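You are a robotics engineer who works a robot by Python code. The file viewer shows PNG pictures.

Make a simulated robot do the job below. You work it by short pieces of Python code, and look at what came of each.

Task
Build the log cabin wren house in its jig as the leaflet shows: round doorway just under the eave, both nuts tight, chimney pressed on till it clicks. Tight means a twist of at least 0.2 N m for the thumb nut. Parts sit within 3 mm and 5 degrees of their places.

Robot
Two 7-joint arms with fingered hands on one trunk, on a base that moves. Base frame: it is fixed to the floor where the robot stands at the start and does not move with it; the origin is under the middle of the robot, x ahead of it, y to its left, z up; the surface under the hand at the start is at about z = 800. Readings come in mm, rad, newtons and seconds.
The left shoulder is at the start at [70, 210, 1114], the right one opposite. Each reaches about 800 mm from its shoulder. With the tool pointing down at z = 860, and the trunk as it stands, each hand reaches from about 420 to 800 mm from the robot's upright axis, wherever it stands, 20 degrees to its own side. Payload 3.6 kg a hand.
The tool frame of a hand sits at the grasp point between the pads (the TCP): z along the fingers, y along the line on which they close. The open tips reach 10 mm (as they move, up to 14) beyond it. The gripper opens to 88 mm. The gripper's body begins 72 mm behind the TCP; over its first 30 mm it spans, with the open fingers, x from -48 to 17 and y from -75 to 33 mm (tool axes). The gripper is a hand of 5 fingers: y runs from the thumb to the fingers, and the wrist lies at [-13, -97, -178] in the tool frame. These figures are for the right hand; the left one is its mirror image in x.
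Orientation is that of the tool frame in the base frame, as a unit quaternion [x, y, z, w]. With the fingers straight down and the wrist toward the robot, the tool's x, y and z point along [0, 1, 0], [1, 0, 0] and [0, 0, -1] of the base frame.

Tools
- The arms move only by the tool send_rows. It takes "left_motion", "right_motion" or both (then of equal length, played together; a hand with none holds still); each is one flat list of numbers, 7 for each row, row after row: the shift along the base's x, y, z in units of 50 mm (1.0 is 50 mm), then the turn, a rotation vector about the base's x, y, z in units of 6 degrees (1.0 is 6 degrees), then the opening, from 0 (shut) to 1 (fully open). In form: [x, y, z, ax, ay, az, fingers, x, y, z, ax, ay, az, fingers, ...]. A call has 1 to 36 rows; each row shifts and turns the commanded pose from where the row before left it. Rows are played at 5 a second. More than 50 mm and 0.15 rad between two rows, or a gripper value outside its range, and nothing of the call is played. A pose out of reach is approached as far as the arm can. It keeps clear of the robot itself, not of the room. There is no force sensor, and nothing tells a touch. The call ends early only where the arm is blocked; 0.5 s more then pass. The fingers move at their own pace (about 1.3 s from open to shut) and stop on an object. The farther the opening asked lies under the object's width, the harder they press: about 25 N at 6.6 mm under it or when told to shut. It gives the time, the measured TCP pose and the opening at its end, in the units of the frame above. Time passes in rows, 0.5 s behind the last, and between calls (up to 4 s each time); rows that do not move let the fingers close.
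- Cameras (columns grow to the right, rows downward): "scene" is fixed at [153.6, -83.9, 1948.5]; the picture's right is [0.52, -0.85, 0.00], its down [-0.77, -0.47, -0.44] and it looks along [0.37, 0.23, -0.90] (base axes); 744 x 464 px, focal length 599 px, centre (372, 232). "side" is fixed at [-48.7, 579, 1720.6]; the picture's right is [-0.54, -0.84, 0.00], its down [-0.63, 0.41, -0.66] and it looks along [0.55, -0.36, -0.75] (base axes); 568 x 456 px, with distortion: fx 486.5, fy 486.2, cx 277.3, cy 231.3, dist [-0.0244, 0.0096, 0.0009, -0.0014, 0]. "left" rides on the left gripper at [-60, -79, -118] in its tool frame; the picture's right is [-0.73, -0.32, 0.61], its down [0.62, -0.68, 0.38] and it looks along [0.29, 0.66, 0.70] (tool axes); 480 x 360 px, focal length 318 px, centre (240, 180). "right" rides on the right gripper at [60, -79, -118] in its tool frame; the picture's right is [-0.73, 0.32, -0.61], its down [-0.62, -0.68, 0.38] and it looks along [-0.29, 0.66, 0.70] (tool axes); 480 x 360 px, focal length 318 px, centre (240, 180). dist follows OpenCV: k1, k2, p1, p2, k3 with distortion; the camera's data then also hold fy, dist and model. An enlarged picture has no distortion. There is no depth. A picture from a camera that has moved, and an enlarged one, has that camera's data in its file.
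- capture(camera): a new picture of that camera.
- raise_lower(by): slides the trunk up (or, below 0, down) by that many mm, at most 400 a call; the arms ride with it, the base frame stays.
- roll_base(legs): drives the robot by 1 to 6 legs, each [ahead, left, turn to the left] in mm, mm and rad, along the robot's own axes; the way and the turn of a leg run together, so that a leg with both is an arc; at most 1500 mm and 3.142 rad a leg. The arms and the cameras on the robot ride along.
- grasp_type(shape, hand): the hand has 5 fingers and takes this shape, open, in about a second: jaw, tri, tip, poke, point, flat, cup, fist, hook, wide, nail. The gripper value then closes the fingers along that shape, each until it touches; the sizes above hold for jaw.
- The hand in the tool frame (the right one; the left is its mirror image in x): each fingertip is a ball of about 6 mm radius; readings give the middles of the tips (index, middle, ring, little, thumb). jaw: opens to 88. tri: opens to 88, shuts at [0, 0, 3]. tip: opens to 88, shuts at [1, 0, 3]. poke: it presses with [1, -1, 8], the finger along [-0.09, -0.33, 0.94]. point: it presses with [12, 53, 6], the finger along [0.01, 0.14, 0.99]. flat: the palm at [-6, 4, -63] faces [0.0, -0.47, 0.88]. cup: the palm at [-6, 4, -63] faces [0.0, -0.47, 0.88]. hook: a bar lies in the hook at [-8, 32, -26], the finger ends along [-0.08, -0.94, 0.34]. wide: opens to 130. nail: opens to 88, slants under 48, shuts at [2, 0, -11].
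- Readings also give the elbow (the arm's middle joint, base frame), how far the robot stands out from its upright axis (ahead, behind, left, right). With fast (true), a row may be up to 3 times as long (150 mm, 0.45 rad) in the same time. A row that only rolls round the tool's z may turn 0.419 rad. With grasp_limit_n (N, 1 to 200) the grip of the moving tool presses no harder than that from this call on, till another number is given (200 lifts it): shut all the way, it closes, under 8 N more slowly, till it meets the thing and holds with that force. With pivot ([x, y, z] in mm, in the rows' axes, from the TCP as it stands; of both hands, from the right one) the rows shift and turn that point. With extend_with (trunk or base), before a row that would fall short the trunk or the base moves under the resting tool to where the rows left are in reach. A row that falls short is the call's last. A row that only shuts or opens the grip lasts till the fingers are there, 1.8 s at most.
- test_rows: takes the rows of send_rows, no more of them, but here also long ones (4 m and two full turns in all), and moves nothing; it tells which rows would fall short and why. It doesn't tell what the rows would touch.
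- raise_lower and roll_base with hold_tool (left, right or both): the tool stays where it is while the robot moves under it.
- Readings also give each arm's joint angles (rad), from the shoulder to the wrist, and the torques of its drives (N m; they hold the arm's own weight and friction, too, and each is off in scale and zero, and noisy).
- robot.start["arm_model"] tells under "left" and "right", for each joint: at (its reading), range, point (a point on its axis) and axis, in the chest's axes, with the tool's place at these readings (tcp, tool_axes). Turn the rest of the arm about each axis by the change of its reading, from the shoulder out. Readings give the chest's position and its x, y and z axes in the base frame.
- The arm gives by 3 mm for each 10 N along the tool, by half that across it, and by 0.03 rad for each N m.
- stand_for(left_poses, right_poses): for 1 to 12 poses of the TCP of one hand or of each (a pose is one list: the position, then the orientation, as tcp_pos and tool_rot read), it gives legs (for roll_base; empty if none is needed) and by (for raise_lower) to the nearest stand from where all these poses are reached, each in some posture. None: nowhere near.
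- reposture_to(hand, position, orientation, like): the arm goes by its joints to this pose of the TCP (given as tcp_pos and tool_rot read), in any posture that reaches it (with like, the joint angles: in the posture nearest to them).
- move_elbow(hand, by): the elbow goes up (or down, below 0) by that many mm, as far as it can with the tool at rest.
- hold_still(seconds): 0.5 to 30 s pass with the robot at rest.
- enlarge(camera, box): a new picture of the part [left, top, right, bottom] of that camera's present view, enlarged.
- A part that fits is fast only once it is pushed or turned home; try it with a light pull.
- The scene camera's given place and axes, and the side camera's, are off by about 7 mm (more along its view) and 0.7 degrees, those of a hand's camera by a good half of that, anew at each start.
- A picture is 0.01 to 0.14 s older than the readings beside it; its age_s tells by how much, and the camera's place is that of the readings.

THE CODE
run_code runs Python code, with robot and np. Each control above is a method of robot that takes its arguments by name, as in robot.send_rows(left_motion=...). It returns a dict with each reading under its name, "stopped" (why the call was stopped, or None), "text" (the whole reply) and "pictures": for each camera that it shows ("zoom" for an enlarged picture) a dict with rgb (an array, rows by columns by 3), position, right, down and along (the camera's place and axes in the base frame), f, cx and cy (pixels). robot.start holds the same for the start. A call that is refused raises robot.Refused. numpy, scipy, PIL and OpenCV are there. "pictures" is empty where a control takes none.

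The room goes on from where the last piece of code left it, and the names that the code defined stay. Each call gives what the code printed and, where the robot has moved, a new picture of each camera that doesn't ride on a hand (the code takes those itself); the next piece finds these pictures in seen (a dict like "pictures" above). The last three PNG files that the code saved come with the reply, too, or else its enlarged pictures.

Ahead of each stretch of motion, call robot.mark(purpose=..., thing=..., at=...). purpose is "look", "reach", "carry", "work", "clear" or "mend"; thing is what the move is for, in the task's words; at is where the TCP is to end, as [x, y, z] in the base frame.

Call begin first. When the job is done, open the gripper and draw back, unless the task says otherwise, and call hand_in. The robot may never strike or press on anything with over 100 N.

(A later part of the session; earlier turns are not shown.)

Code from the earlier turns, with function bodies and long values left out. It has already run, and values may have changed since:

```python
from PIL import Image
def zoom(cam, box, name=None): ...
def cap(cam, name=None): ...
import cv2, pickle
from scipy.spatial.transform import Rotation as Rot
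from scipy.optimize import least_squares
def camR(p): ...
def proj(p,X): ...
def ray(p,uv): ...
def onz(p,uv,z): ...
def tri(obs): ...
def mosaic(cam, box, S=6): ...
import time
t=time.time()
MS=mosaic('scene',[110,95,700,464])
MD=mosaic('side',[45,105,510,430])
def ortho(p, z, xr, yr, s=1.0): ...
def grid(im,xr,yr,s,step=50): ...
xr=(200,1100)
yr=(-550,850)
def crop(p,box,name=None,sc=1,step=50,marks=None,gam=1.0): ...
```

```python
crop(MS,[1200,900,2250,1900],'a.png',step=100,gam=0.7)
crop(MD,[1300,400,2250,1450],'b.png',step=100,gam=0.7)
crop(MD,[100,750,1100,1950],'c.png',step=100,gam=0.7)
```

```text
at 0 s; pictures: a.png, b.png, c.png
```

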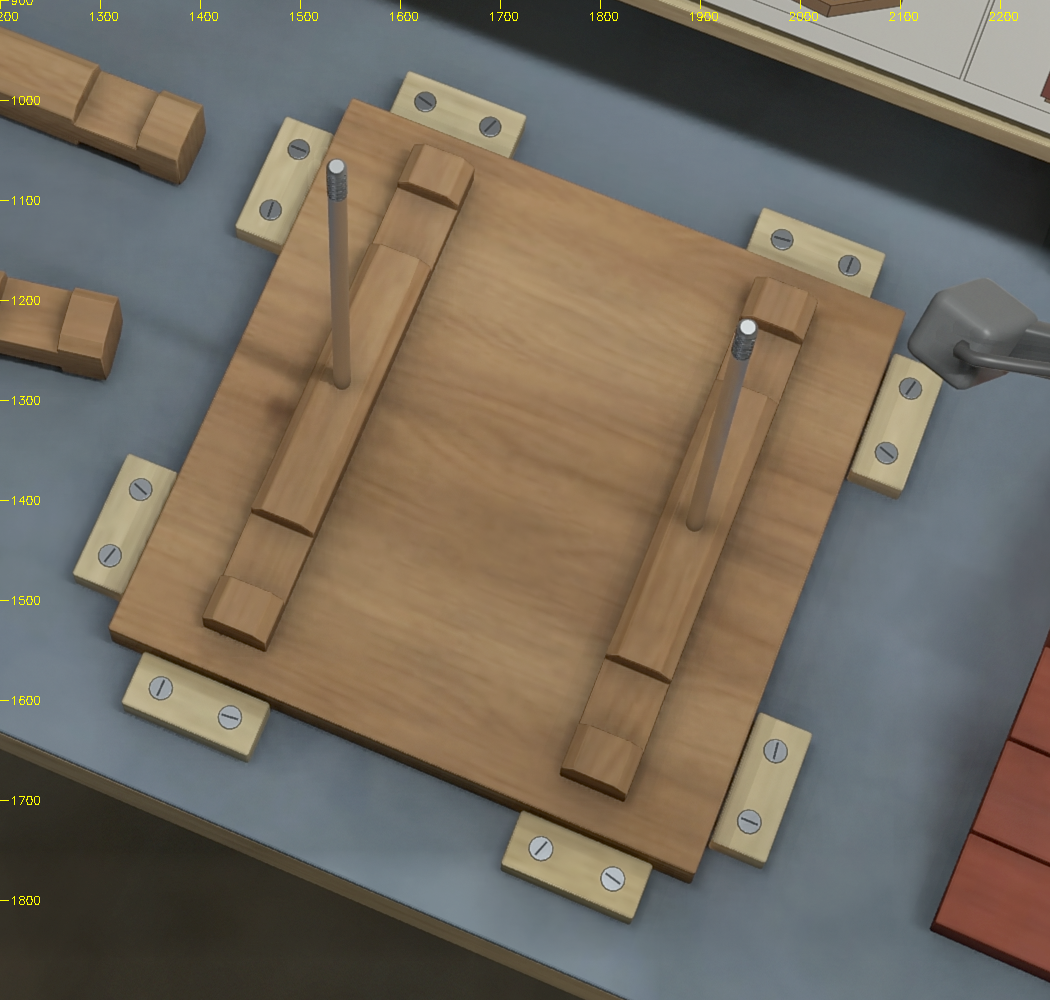

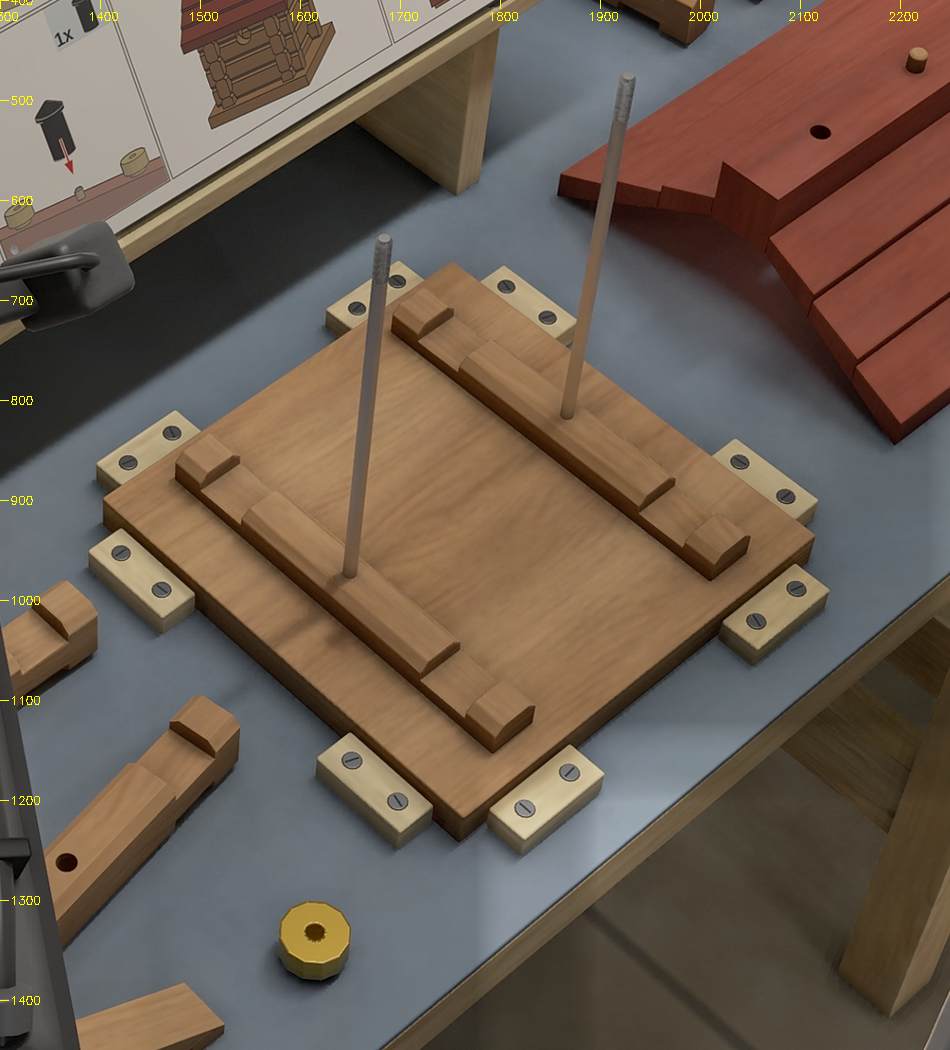

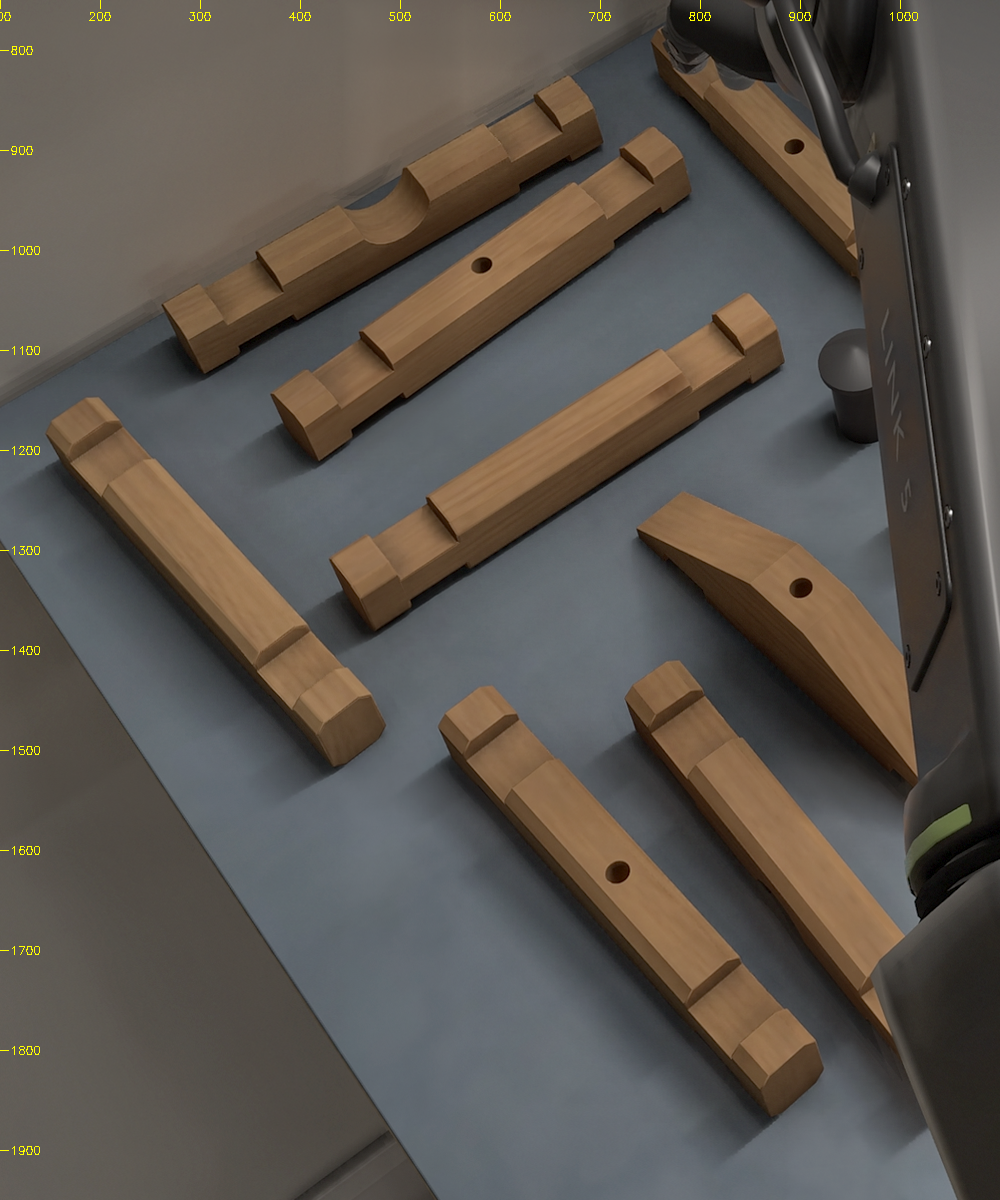

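```python
ML=mosaic('left',[160,90,480,360],S=4); MR=mosaic('right',[0,130,400,360],S=4)
crop(ML,[0,0,1280,1080],'a.png',step=100,gam=0.8)
crop(MR,[0,0,1600,920],'b.png',step=100,gam=0.8)
crop(MD,[1800,50,2700,900],'c.png',step=100,gam=0.7)
```

```text
at 0 s; pictures: a.png, b.png, c.png
```

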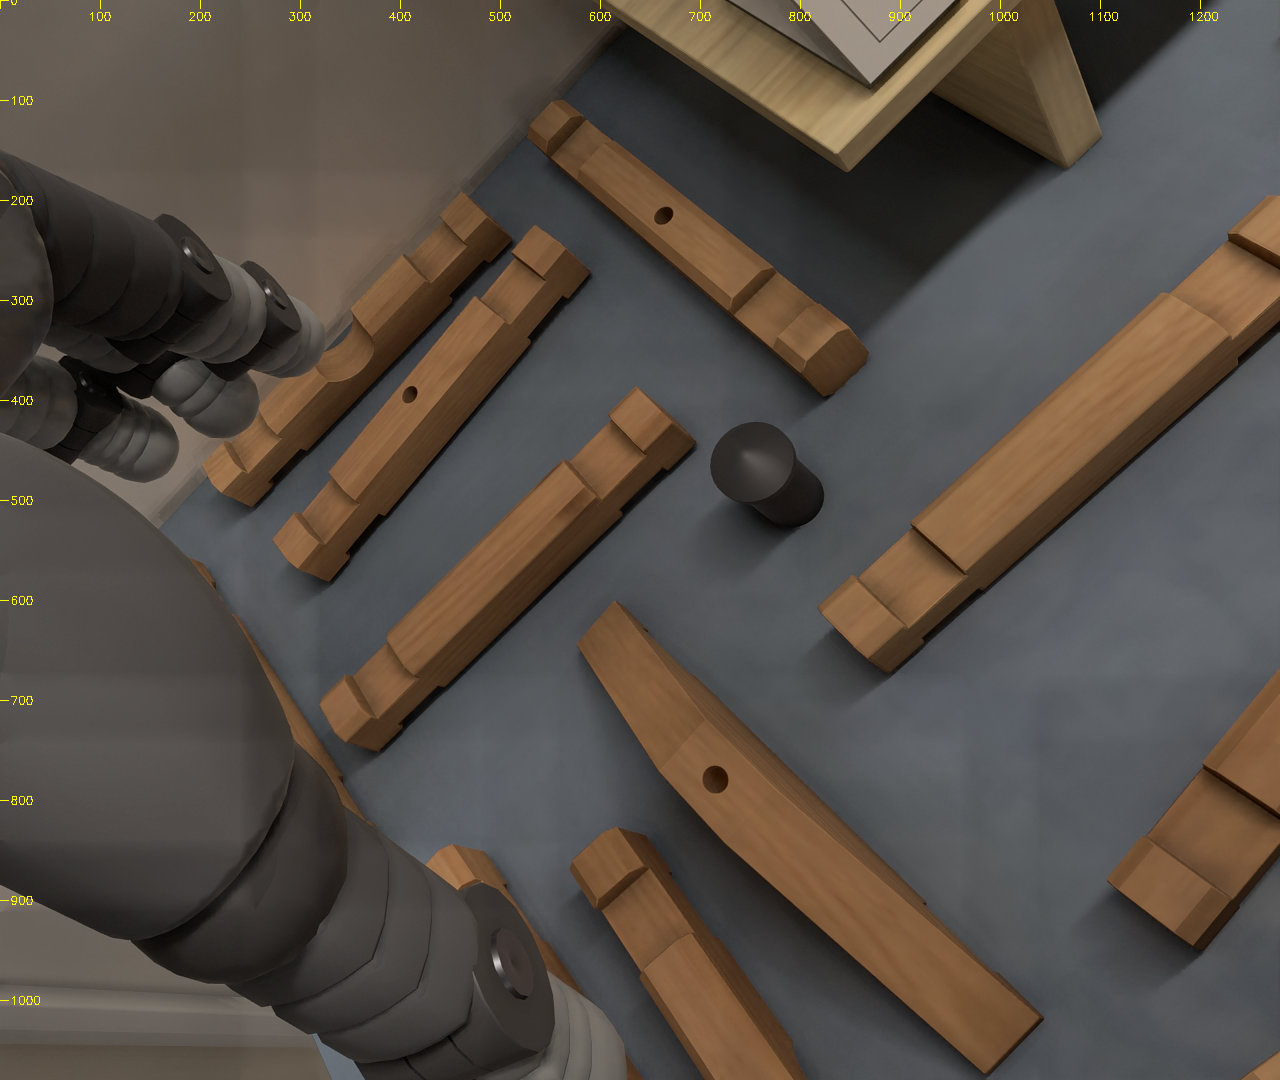

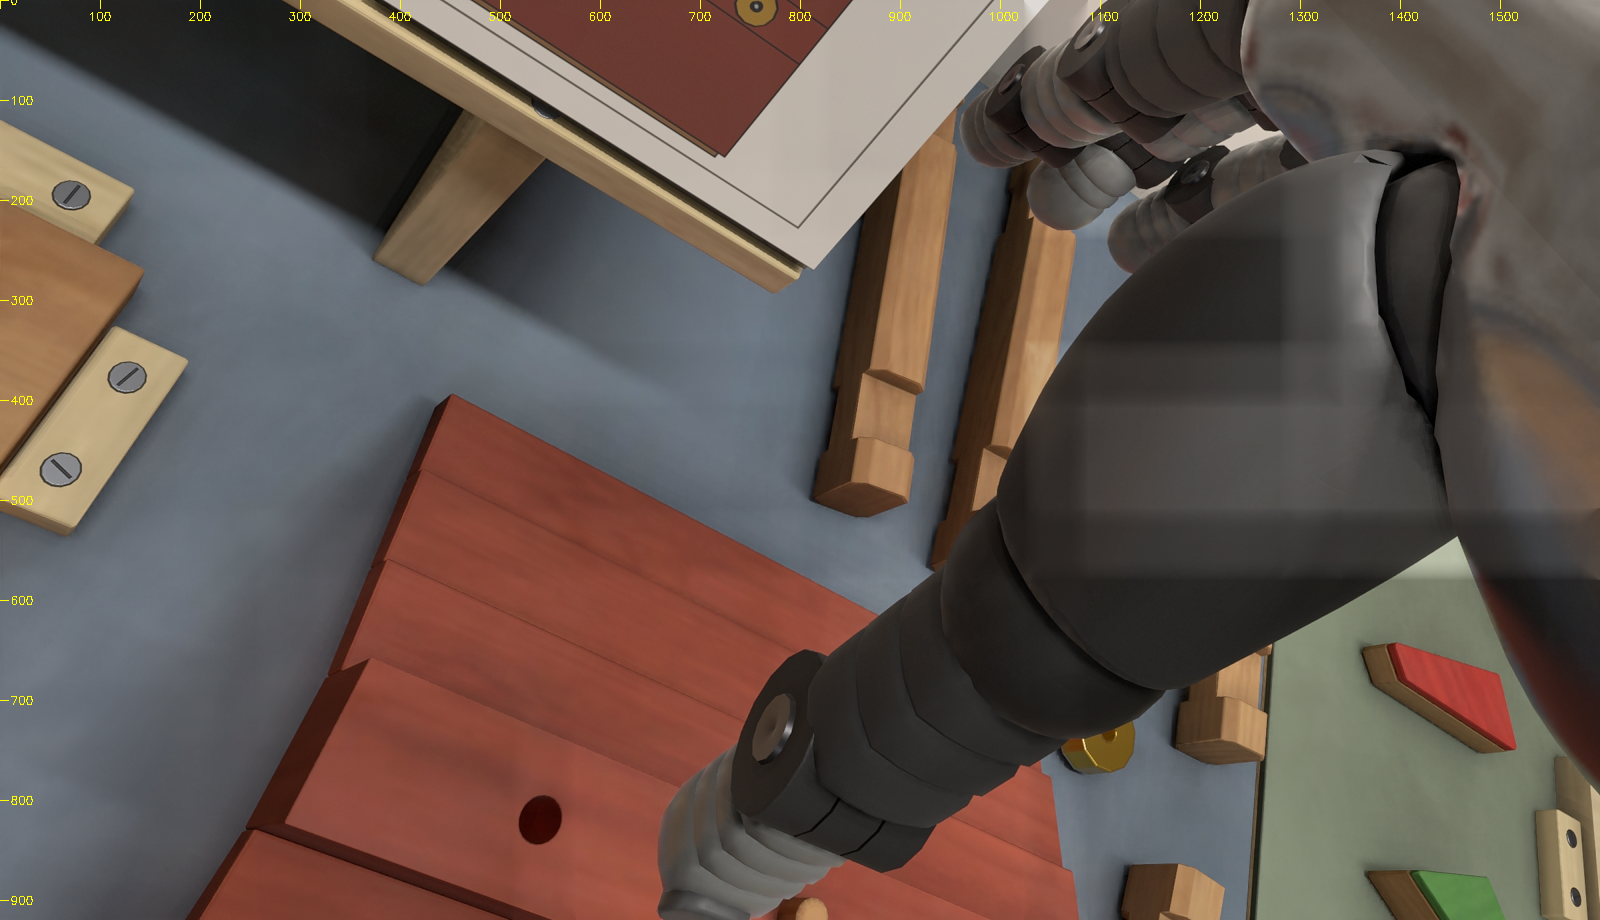

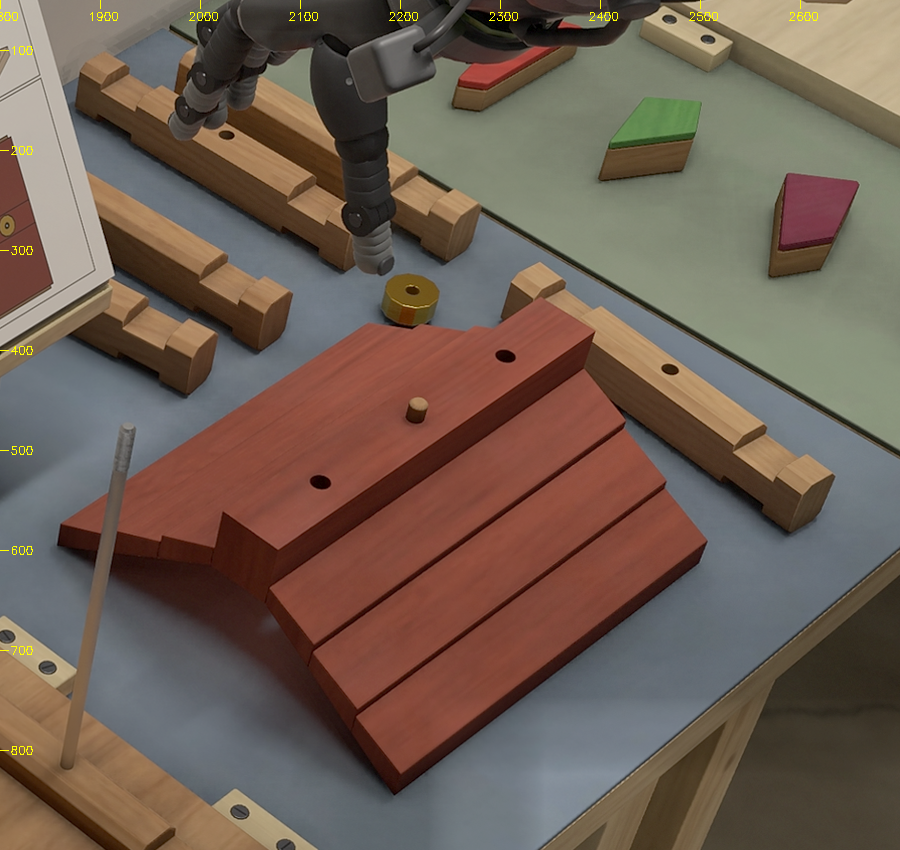

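```python
from scipy import ndimage as ndi
def blob(p,uv,kind='dark',r=22):
    u,v=int(round(uv[0])),int(round(uv[1]))
    x0,y0=max(u-r,0),max(v-r,0)
    im=p['rgb'][y0:v+r+1,x0:u+r+1].astype(float)
    if kind=='dark': g=-im[...,0]
    elif kind=='screw': g=-(im[...,0]+im[...,1]-1.6*im[...,2])
    elif kind=='bright': g=im[...,2]
    up=4
    g=cv2.resize(cv2.GaussianBlur(g,(0,0),0.8),None,fx=up,fy=up,interpolation=cv2.INTER_CUBIC)
    cu,cv_=int((uv[0]-x0)*up),int((uv[1]-y0)*up)
    yy,xx=np.mgrid[:g.shape[0],:g.shape[1]]; d=np.hypot(xx-cu,yy-cv_)/up
    inn=np.median(g[d<r*0.25]); out=np.median(g[(d>r*0.7)&(d<r*0.9)])
    m=ndi.binary_fill_holes(g>(inn*0.42+out*0.58 if kind=='dark' else (inn+out)/2))
    m=ndi.binary_opening(m,iterations=6)
    lab,n=ndi.label(m); k=lab[cv_,cu]
    if k==0: return np.array(uv,float),0
    m=lab==k
    return np.array([x0+(xx[m].mean()+0.5)/up,y0+(yy[m].mean()+0.5)/up]),2*np.sqrt(m.sum()/np.pi)/up
SH={'MS':('scene',MS),'MD':('side',MD),'ML':('left',ML),'MR':('right',MR)}
raw={'MS':{'s1':(1625,1001),'s2':(1690,1026),'s3':(1982,1139),'s4':(2050,1165),'s5':(2110,1288),'s6':(2086,1353),'s7':(1976,1651),'s8':(1949,1721),'s9':(1812,1778),'s10':(1741,1748),'s11':(1430,1617),'s12':(1361,1588),'s13':(1310,1555),'s14':(1341,1389+100),'s15':(1470,1109),'s16':(1498,1049),
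 'hC':(1018,359),'hE':(1285,435),'hF':(458,817),'hI':(1052,1166),'hL':(3194,1214),'hG1':(747,804),'hG2':(734,1221),'hn1':(1107,1437),'hn2':(3063,1568),'rodL':(1536,1066),'rodR':(1948,1227)},
 'MD':{'s1':(1428,862),'s2':(1472,833),'s3':(1657,708),'s5':(1806,686),'s6':(1848,717),'s7':(2040,862),'s8':(2086,896),'s9':(2096,989),'s10':(2056,1021),'s11':(1869,1172),'s12':(1825,1208),'s13':(1697,1201),'s14':(1652,1160),'s15':(1461,989),'s16':(1421,952),
 'hC':(582,1015),'hE':(894,897),'hF':(718,1622),'hI':(1367,1262),'hL':(2026,185),'hN':(2470,419),'hG1':(901,1337),'hn1':(1615,1332),'hn2':(2213,340),'rodL':(1684,639),'rodR':(1928,477),'hR1':(2120,532),'hR2':(2305,406)},
 'ML':{'hC':(410,394),'hE':(664,215),'hG1':(715,779)},
 'MR':{'s4':(71,195),'s5':(127,377),'s6':(61,469),'hR1':(540,819)}}
raw['MS']['s13']=(1310,1455);raw['MS']['s14']=(1341,1389)
OBS=[]
tiles=[]
for s,d in raw.items():
    p=SH[s][1]
    for k,uv in d.items():
        if k.startswith('rod'): c,dia=np.array(uv,float)+0.5,0
        else: c,dia=blob(p,uv,'screw' if k[0]=='s' else 'dark',r=34 if s=='MR' else 20)
        OBS.append([s,k,c,1.0])
        t=crop(p,[c[0]-24,c[1]-24,c[0]+24,c[1]+24],sc=2,step=0,marks=[c]); t=cv2.resize(t,(96,96)); cv2.putText(t,s+k,(0,10),0,0.4,(255,255,0),1); tiles.append(t)
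def sheet(tiles,n,name):
    while len(tiles)%n: tiles.append(np.zeros_like(tiles[0]))
    Image.fromarray(np.vstack([np.hstack(tiles[i:i+n]) for i in range(0,len(tiles),n)])).save(name)
sheet(tiles,12,'a.png')
```

```text
at 0 s; pictures: a.png
```

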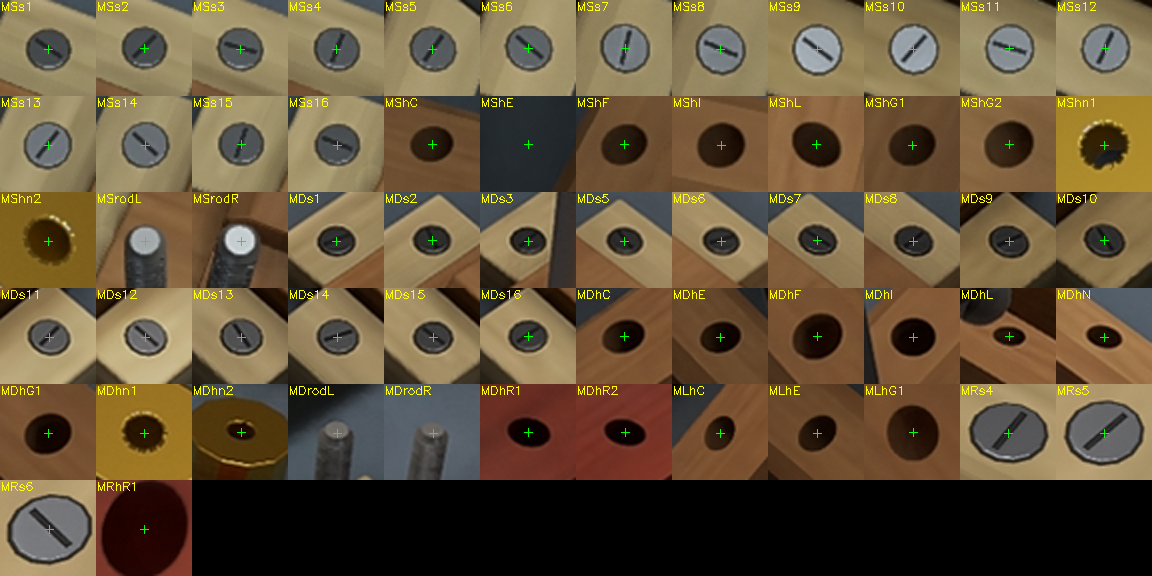

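```python
for o in OBS:
    if o[0]=='MS' and o[1]=='hE': o[2]=blob(MS,(1285,535),'dark',20)[0]
    if o[1].startswith('rod'): o[2]=o[2]-0.3
CAM={c:np.zeros(6) for c in ('scene','side','left','right')}  # corrections in the camera's own axes: shift mm, rot rad
def orth(R):
    U,_,Vt=np.linalg.svd(R);return U@Vt
def corrected(p,cam,c=None,e=None):
    c=CAM[cam] if c is None else c
    if e is not None: c=c+e
    R=orth(camR(p)); q=dict(p)
    q['position']=np.array(p['position'])+R.T@c[:3]
    R2=Rot.from_rotvec(c[3:]).as_matrix().T@R
    q['right'],q['down'],q['along']=R2
    return q
PTS={}
def zgroup(k):
    if k[0]=='s' and k[1:].isdigit(): return 'screw'
    if k in('hC','hE','hF','hI','hL','hN'): return 'log'
    if k in('hG1','hG2'): return 'gable'
    if k in('hn1','hn2'): return 'nut'
    if k in('rodL','rodR'): return 'rod'
    if k in('hR1','hR2'): return 'roof'
    return None
ZG={'screw':810,'log':824,'gable':850,'nut':818,'rod':985,'roof':880}
SHOTE={}
def bundle(verbose=True,sig_pos=0.4,sig_rot=0.0015,extra=None):
    global PTS
    cams=list(CAM); hs=[s for s in SH if SH[s][0] in('left','right') and any(o[0]==s for o in OBS)]
    names=sorted({o[1] for o in OBS}); gs=list(ZG)
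    for k in names:
        if k not in PTS:
            ob=[(corrected(SH[o[0]][1],SH[o[0]][0]),o[2]) for o in OBS if o[1]==k]
            PTS[k]=tri(ob)[0] if len(ob)>1 else onz(ob[0][0],ob[0][1],ZG[zgroup(k)])
    x0=np.concatenate([np.concatenate([CAM[c] for c in cams]),np.concatenate([SHOTE.get(s,np.zeros(6)) for s in hs]),[ZG[g] for g in gs],np.concatenate([PTS[k] for k in names])])
    a=24;b=a+6*len(hs);c_=b+len(gs)
    def unpack(x): return {c:x[6*i:6*i+6] for i,c in enumerate(cams)},{s:x[a+6*i:a+6*i+6] for i,s in enumerate(hs)},{g:x[b+i] for i,g in enumerate(gs)},{k:x[c_+3*i:c_+3*i+3] for i,k in enumerate(names)}
    byshot={}
    for o in OBS: byshot.setdefault(o[0],[]).append(o)
    def res(x,det=False):
        C,E,Z,P=unpack(x);r=[];D=[]
        for s,ol in byshot.items():
            q=corrected({k:v for k,v in SH[s][1].items() if k!='rgb'},SH[s][0],C[SH[s][0]],E.get(s))
            e=proj(q,np.array([P[o[1]] for o in ol]))-np.array([o[2] for o in ol])
            r.append((e/(0.4*np.array([o[3] for o in ol]))[:,None]).ravel())
            if det: D+=[(s,o[1],np.round(ee,1)) for o,ee in zip(ol,e)]
        if det: return D
        for c in cams:
            k=1 if c in('scene','side') else 0.55
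            r.append(C[c]/(k*np.array([4,4,7,0.007,0.007,0.007])))
        for s in hs: r.append(E[s]/np.array([sig_pos]*3+[sig_rot]*3))
        r.append(np.array([(P[k][2]-Z[zgroup(k)])/0.1 for k in names if zgroup(k)]))
        if extra: r.append(extra(P,Z))
        return np.concatenate(r)
    sc=np.ones(len(x0)); 
    for i in range(0,b,6): sc[i+3:i+6]=0.001
    s=least_squares(res,x0,x_scale=sc,loss='soft_l1',f_scale=2.5)
    C,E,Z,P=unpack(s.x);CAM.update(C);SHOTE.update(E);ZG.update(Z);PTS.update(P)
    cov=np.linalg.pinv(s.jac.T@s.jac); sd=np.sqrt(np.diag(cov)); Cs,Es,Zs,Ps=unpack(sd)
    if verbose:
        print('cost',s.cost,len(s.fun))
        for c in cams: print(c,np.round(C[c][:3],1),np.round(np.degrees(C[c][3:]),2),'sd',np.round(Cs[c][:3],1),np.round(np.degrees(Cs[c][3:]),2))
        print({g:round(z,1) for g,z in Z.items()})
        print('big',[d for d in res(s.x,True) if np.abs(d[2]).max()>0.9])
        print('rodL',P['rodL'].round(1),Ps['rodL'].round(2),'rodR',P['rodR'].round(1),Ps['rodR'].round(2))
np.set_printoptions(suppress=True,linewidth=160,precision=3)
bundle()
for k in sorted(PTS): print(k,PTS[k].round(1))
print(np.linalg.norm(PTS['rodL']-PTS['rodR']),np.linalg.norm(PTS['hR1']-PTS['hR2']))
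```

```text
cost 5.441348892619244 190
scene [-0.8 -1.3  5.4] [ 0.28 -0.03  0.09] sd [2.4 1.9 4.3] [0.06 0.1  0.13]
side [ 0.4  0.9 -0.7] [ 0.68 -0.24 -0.1 ] sd [2.3 1.9 4.2] [0.04 0.1  0.11]
left [-1.9 -0.9  1.6] [ 0.02 -0.27 -0.02] sd [1.8 1.8 2.4] [0.17 0.15 0.14]
right [ 0.1  2.5 -0.5] [-0.12  0.   -0.09] sd [1.8 2.  2.8] [0.2  0.2  0.18]
{'screw': np.float64(809.3), 'log': np.float64(827.0), 'gable': np.float64(849.5), 'nut': np.float64(812.0), 'rod': np.float64(1013.7), 'roof': np.float64(879.2)}
big []
rodL [ 477.2  126.  1013.7] [2.14 1.69 2.79] rodR [ 495.     4.9 1013.7] [2.23 1.94 2.79]
hC [683.  478.8 827. ]
hE [671.1 352.7 827. ]
hF [427.4 536.  827. ]
hG1 [476.7 442.5 849.5]
hG2 [354.3 355.3 849.5]
hI [428.2 285.8 827. ]
hL [ 778.5 -326.   827. ]
hN [ 534.4 -380.5  827. ]
hR1 [ 529.2 -149.8  879.2]
hR2 [ 545.  -271.   879.2]
hn1 [364.  222.2 812. ]
hn2 [ 651. -335.  812.]
rodL [ 477.2  126.  1013.7]
rodR [ 495.     4.9 1013.7]
s1 [583.8 157.9 809.3]
s10 [384.8  -3.1 809.3]
s11 [369.3 102.  809.3]
s12 [365.8 125.8 809.3]
s13 [393.7 163.3 809.3]
s14 [417.5 166.8 809.3]
s15 [522.5 182.2 809.3]
s16 [546.3 185.7 809.3]
s2 [587.3 134.1 809.3]
s3 [602.7  29.  809.3]
s4 [606.2   5.2 809.3]
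s5 [578.3 -32.3 809.3]
s6 [554.6 -35.8 809.3]
s7 [449.5 -51.2 809.3]
s8 [425.7 -54.7 809.3]
s9 [388.3 -26.9 809.3]
122.37724374290558 122.18136693223208
at 0 s; pictures: none, as the robot has not moved
```

```python
def CS(s): return corrected(SH[s][1],SH[s][0],e=SHOTE.get(s))
def plane(p,O,U,V,ur,vr,s=5,step=10,gam=0.7,lines=None):
    O,U,V=[np.array(a,float) for a in(O,U,V)]
    W=int((ur[1]-ur[0])*s);H=int((vr[1]-vr[0])*s)
    uu,vv=np.meshgrid(ur[0]+(np.arange(W)+.5)/s,vr[1]-(np.arange(H)+.5)/s)
    uv=proj(p,O+uu.reshape(-1,1)*U+vv.reshape(-1,1)*V)-0.5
    im=cv2.remap(p['rgb'],uv[:,0].reshape(H,W).astype(np.float32),uv[:,1].reshape(H,W).astype(np.float32),cv2.INTER_CUBIC)
    im=(255*(im/255.)**gam).astype(np.uint8)
    if step:
        for u in np.arange(np.ceil(ur[0]/step)*step,ur[1],step):
            x=int((u-ur[0])*s);cv2.line(im,(x,0),(x,6),(255,255,0),1);cv2.putText(im,'%d'%u,(x-10,17),0,0.35,(255,255,0),1)
        for v in np.arange(np.ceil(vr[0]/step)*step,vr[1],step):
            y=int((vr[1]-v)*s);cv2.line(im,(0,y),(6,y),(255,255,0),1);cv2.putText(im,'%d'%v,(8,y+4),0,0.35,(255,255,0),1)
    return im
def ax(a): a=np.radians(a);return np.array([np.cos(a),np.sin(a),0]),np.array([-np.sin(a),np.cos(a),0])
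Z=np.array([0,0,1.])
U,V=ax(-78)
ims=[plane(CS('MS'),PTS['hC'],U,V,(-100,100),(-30,25),6),plane(CS('MD'),PTS['hC'],U,V,(-100,100),(-30,25),6)]
U,V=ax(12.5)
ims+=[plane(CS('MS'),PTS['hF'],U,V,(-100,100),(-30,25),6),plane(CS('MD'),PTS['hF'],U,V,(-100,100),(-30,25),6)]
Image.fromarray(np.vstack(ims)).save('a.png')
```

```text
at 0 s; pictures: a.png
```

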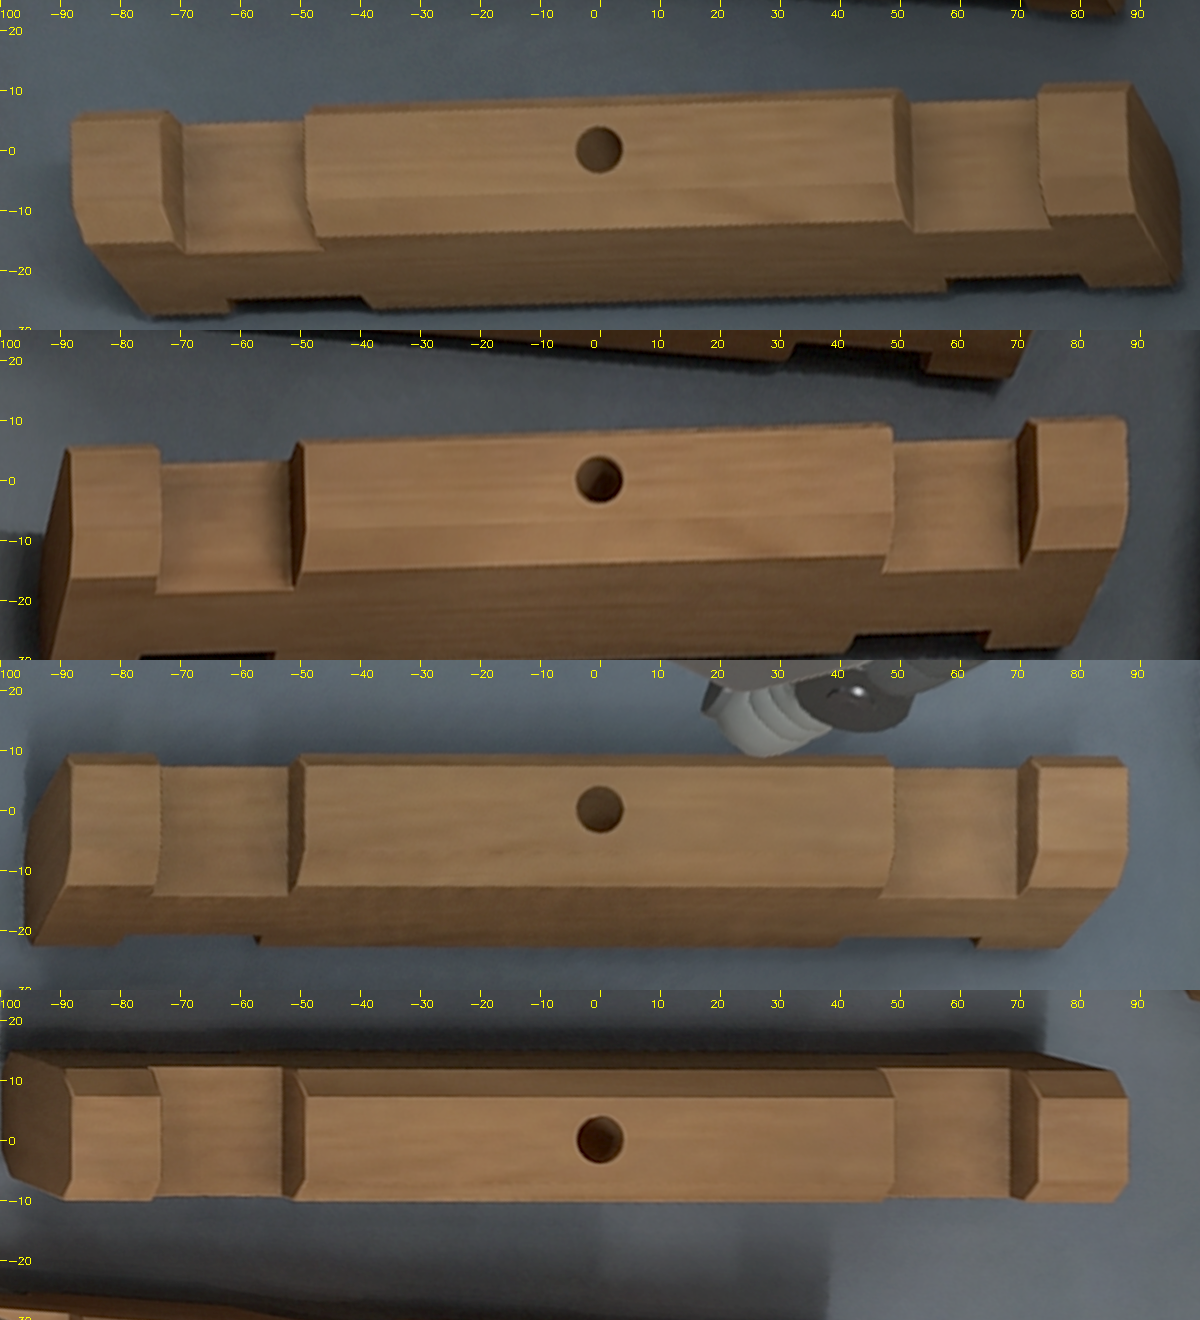

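```python
U,V=ax(-76.4)
O=PTS['hC']-11*V; O[2]=800
ims=[plane(CS('MS'),O,U,Z,(-100,100),(-8,36),6,5),plane(CS('MD'),O,U,Z,(-100,100),(-8,36),6,5)]
U,V=ax(12.8)
O=PTS['hG1']+11*V; O[2]=800
ims+=[plane(CS('MD'),O,U,Z,(-100,100),(-8,60),6,5)]
O=PTS['hG1']-11*V; O[2]=800
ims+=[plane(CS('MS'),O,U,Z,(-100,100),(-8,60),6,5)]
Image.fromarray(np.vstack(ims)).save('a.png')
d=PTS['rodL']-PTS['rodR']; JA=np.degrees(np.arctan2(d[1],d[0]))-90; print(JA)
JU,JV=ax(JA); JC=(PTS['rodL']+PTS['rodR'])/2; JC[2]=0
O=JC+72*JV+800*Z
ims=[plane(CS('MD'),O,JU,Z,(-110,110),(-8,40),5,5)]
O=JC+100*JV+800*Z
ims+=[plane(CS('MD'),O,JU,Z,(-110,110),(-8,40),5,5)]
O=JC-50*JV+800*Z
ims+=[plane(CS('MD'),O,JU,Z,(-110,110),(-8,40),5,5)]
Image.fromarray(np.vstack(ims)).save('b.png')
Image.fromarray(np.hstack([plane(CS(s),JC+826*Z,-JV,JU,(-115,115),(-115,115),3.4) for s in('MS','MD')])).save('c.png')
```

```text
8.374891405149341
at 0 s; pictures: a.png, b.png, c.png
```

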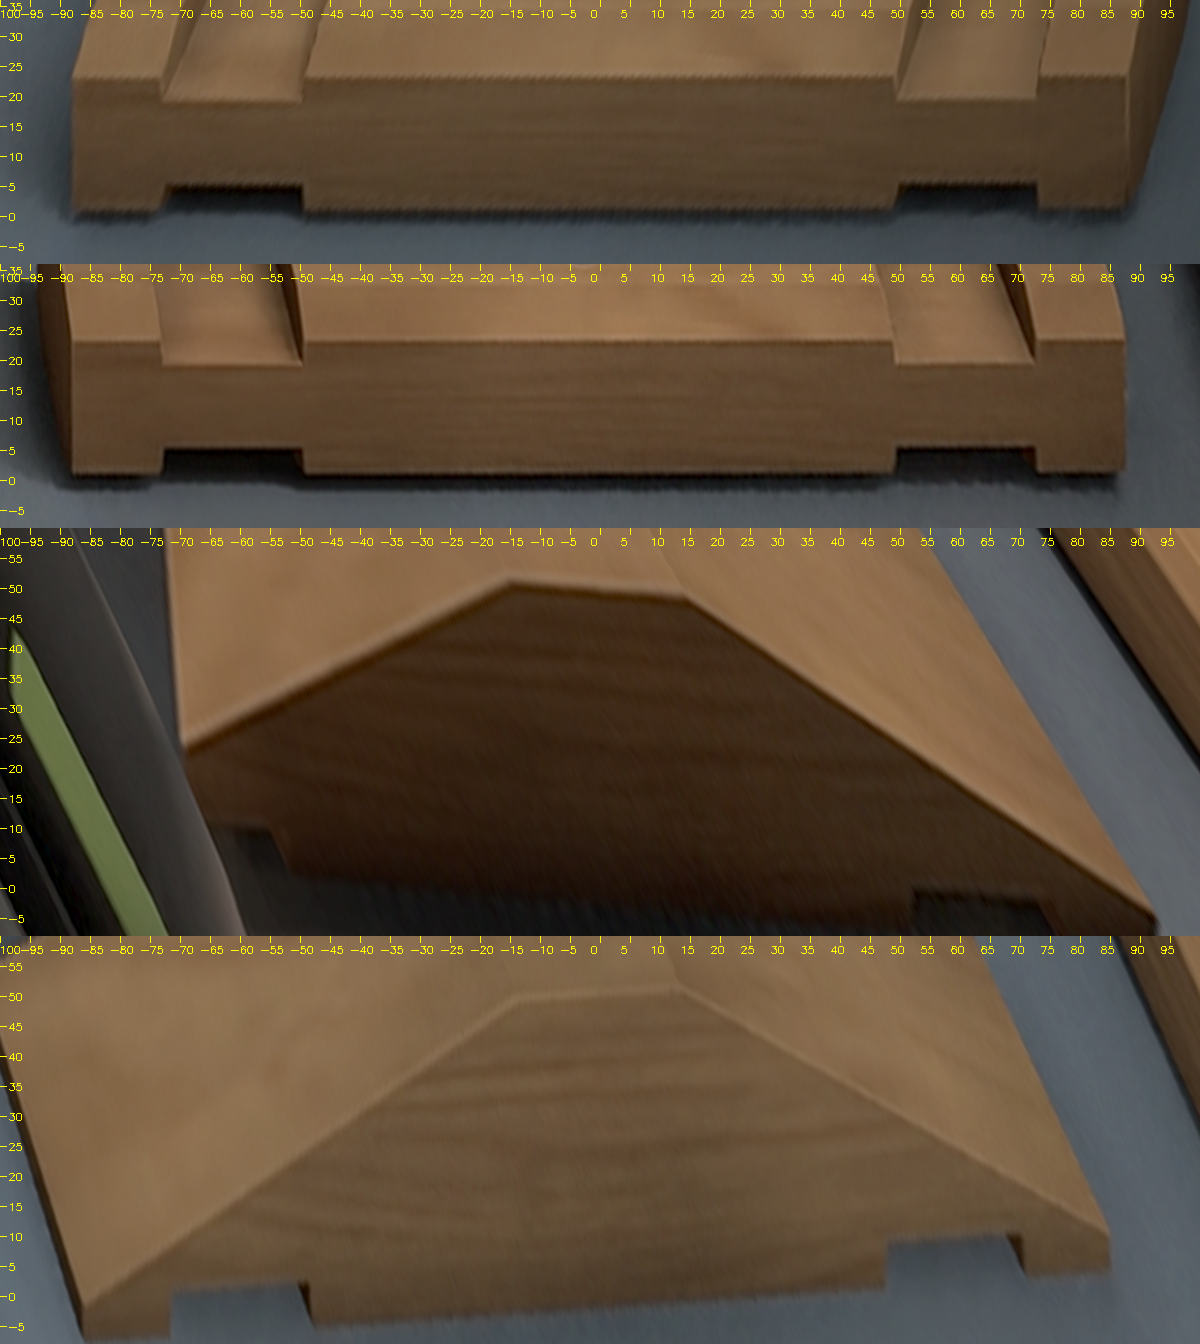

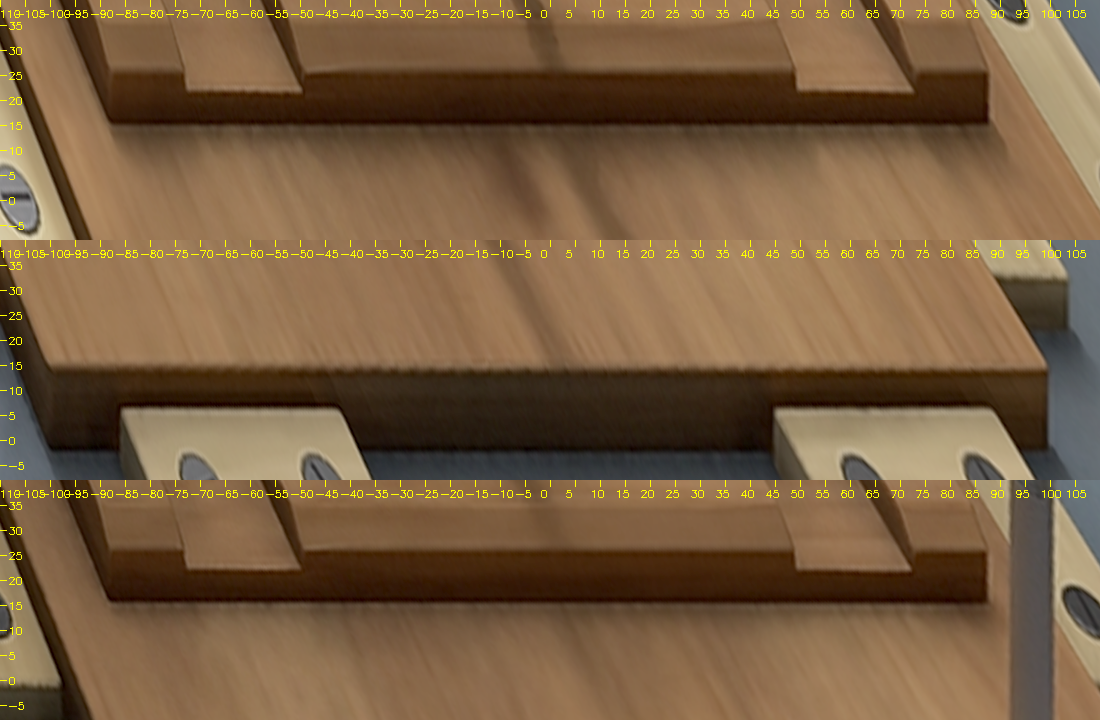

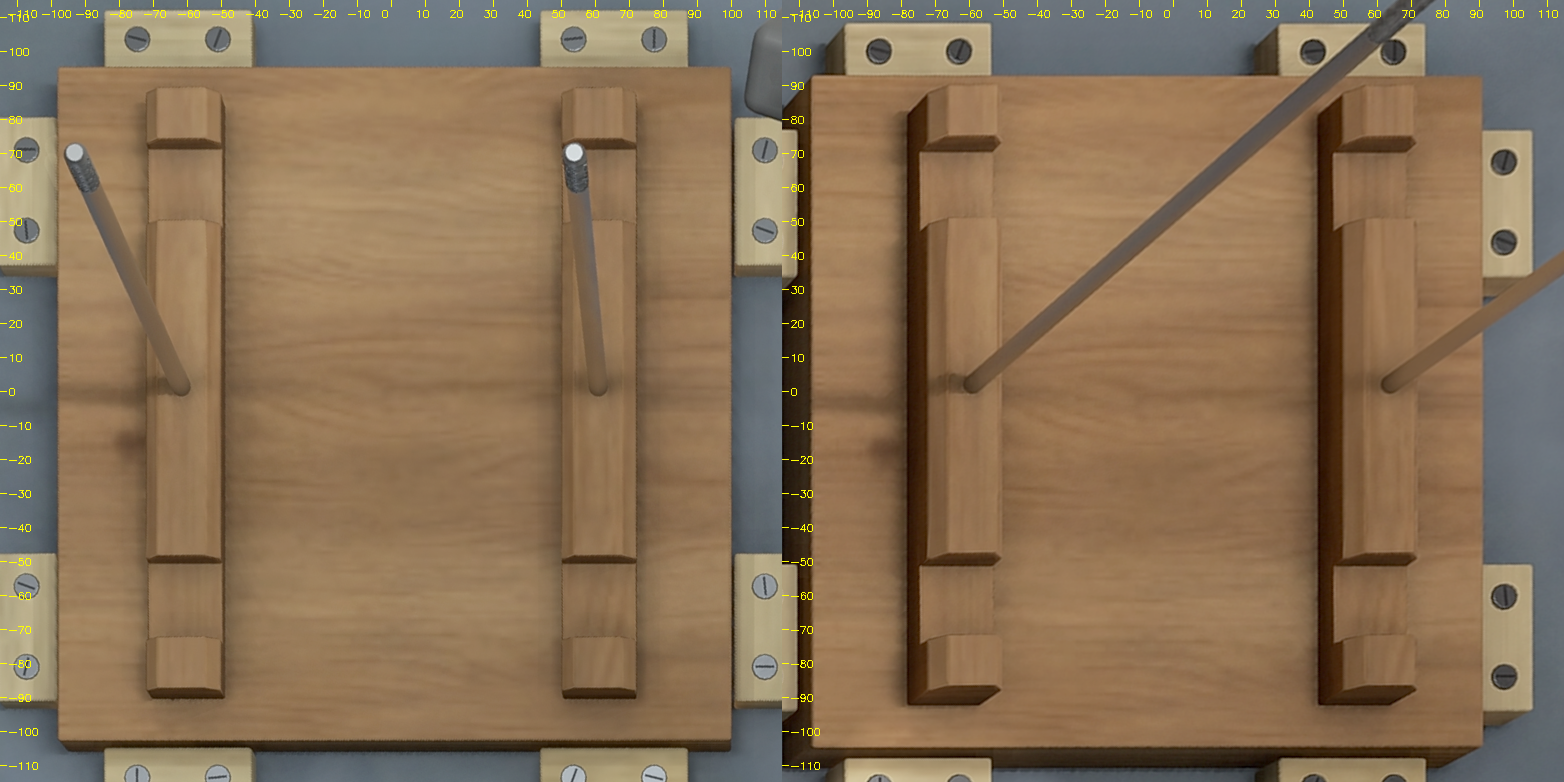

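```python
ST=robot.start
def TR(r,h): return np.array(r[h+'_tcp_pos'],float),Rot.from_quat(r[h+'_tool_rot']).as_matrix()
HS=mosaic('scene',[50,115,240,250]); HD=mosaic('side',[365,55,520,165])
HD2=mosaic('side',[165,180,300,290])
def toolpts(h,r=ST):
    P,R=TR(r,h); m=1 if h=='right' else -1
    L=np.array([[0,0,0],[60*m,-79,-118],[-13*m,-97,-178]]+list(r[h+'_fingertips']),float)
    return P+L@R.T
hs=corrected(HS,'scene');hd=corrected(HD,'side');hd2=corrected(HD2,'side')
crop(hs,[0,0,1140,810],'a.png',step=100,gam=0.6,marks=proj(hs,toolpts('left')))
crop(hd,[0,0,930,660],'b.png',step=100,gam=0.6,sc=1.4,marks=proj(hd,toolpts('right')))
a=crop(CS('MS'),[2000,900,2900,1700],step=100,gam=0.6,marks=proj(CS('MS'),toolpts('right')))
b=crop(hd2,[0,0,810,800],step=100,gam=0.6,marks=proj(hd2,toolpts('left')))
Image.fromarray(np.hstack([a,b])).save('c.png')
```

```text
at 0 s; pictures: a.png, b.png, c.png
```

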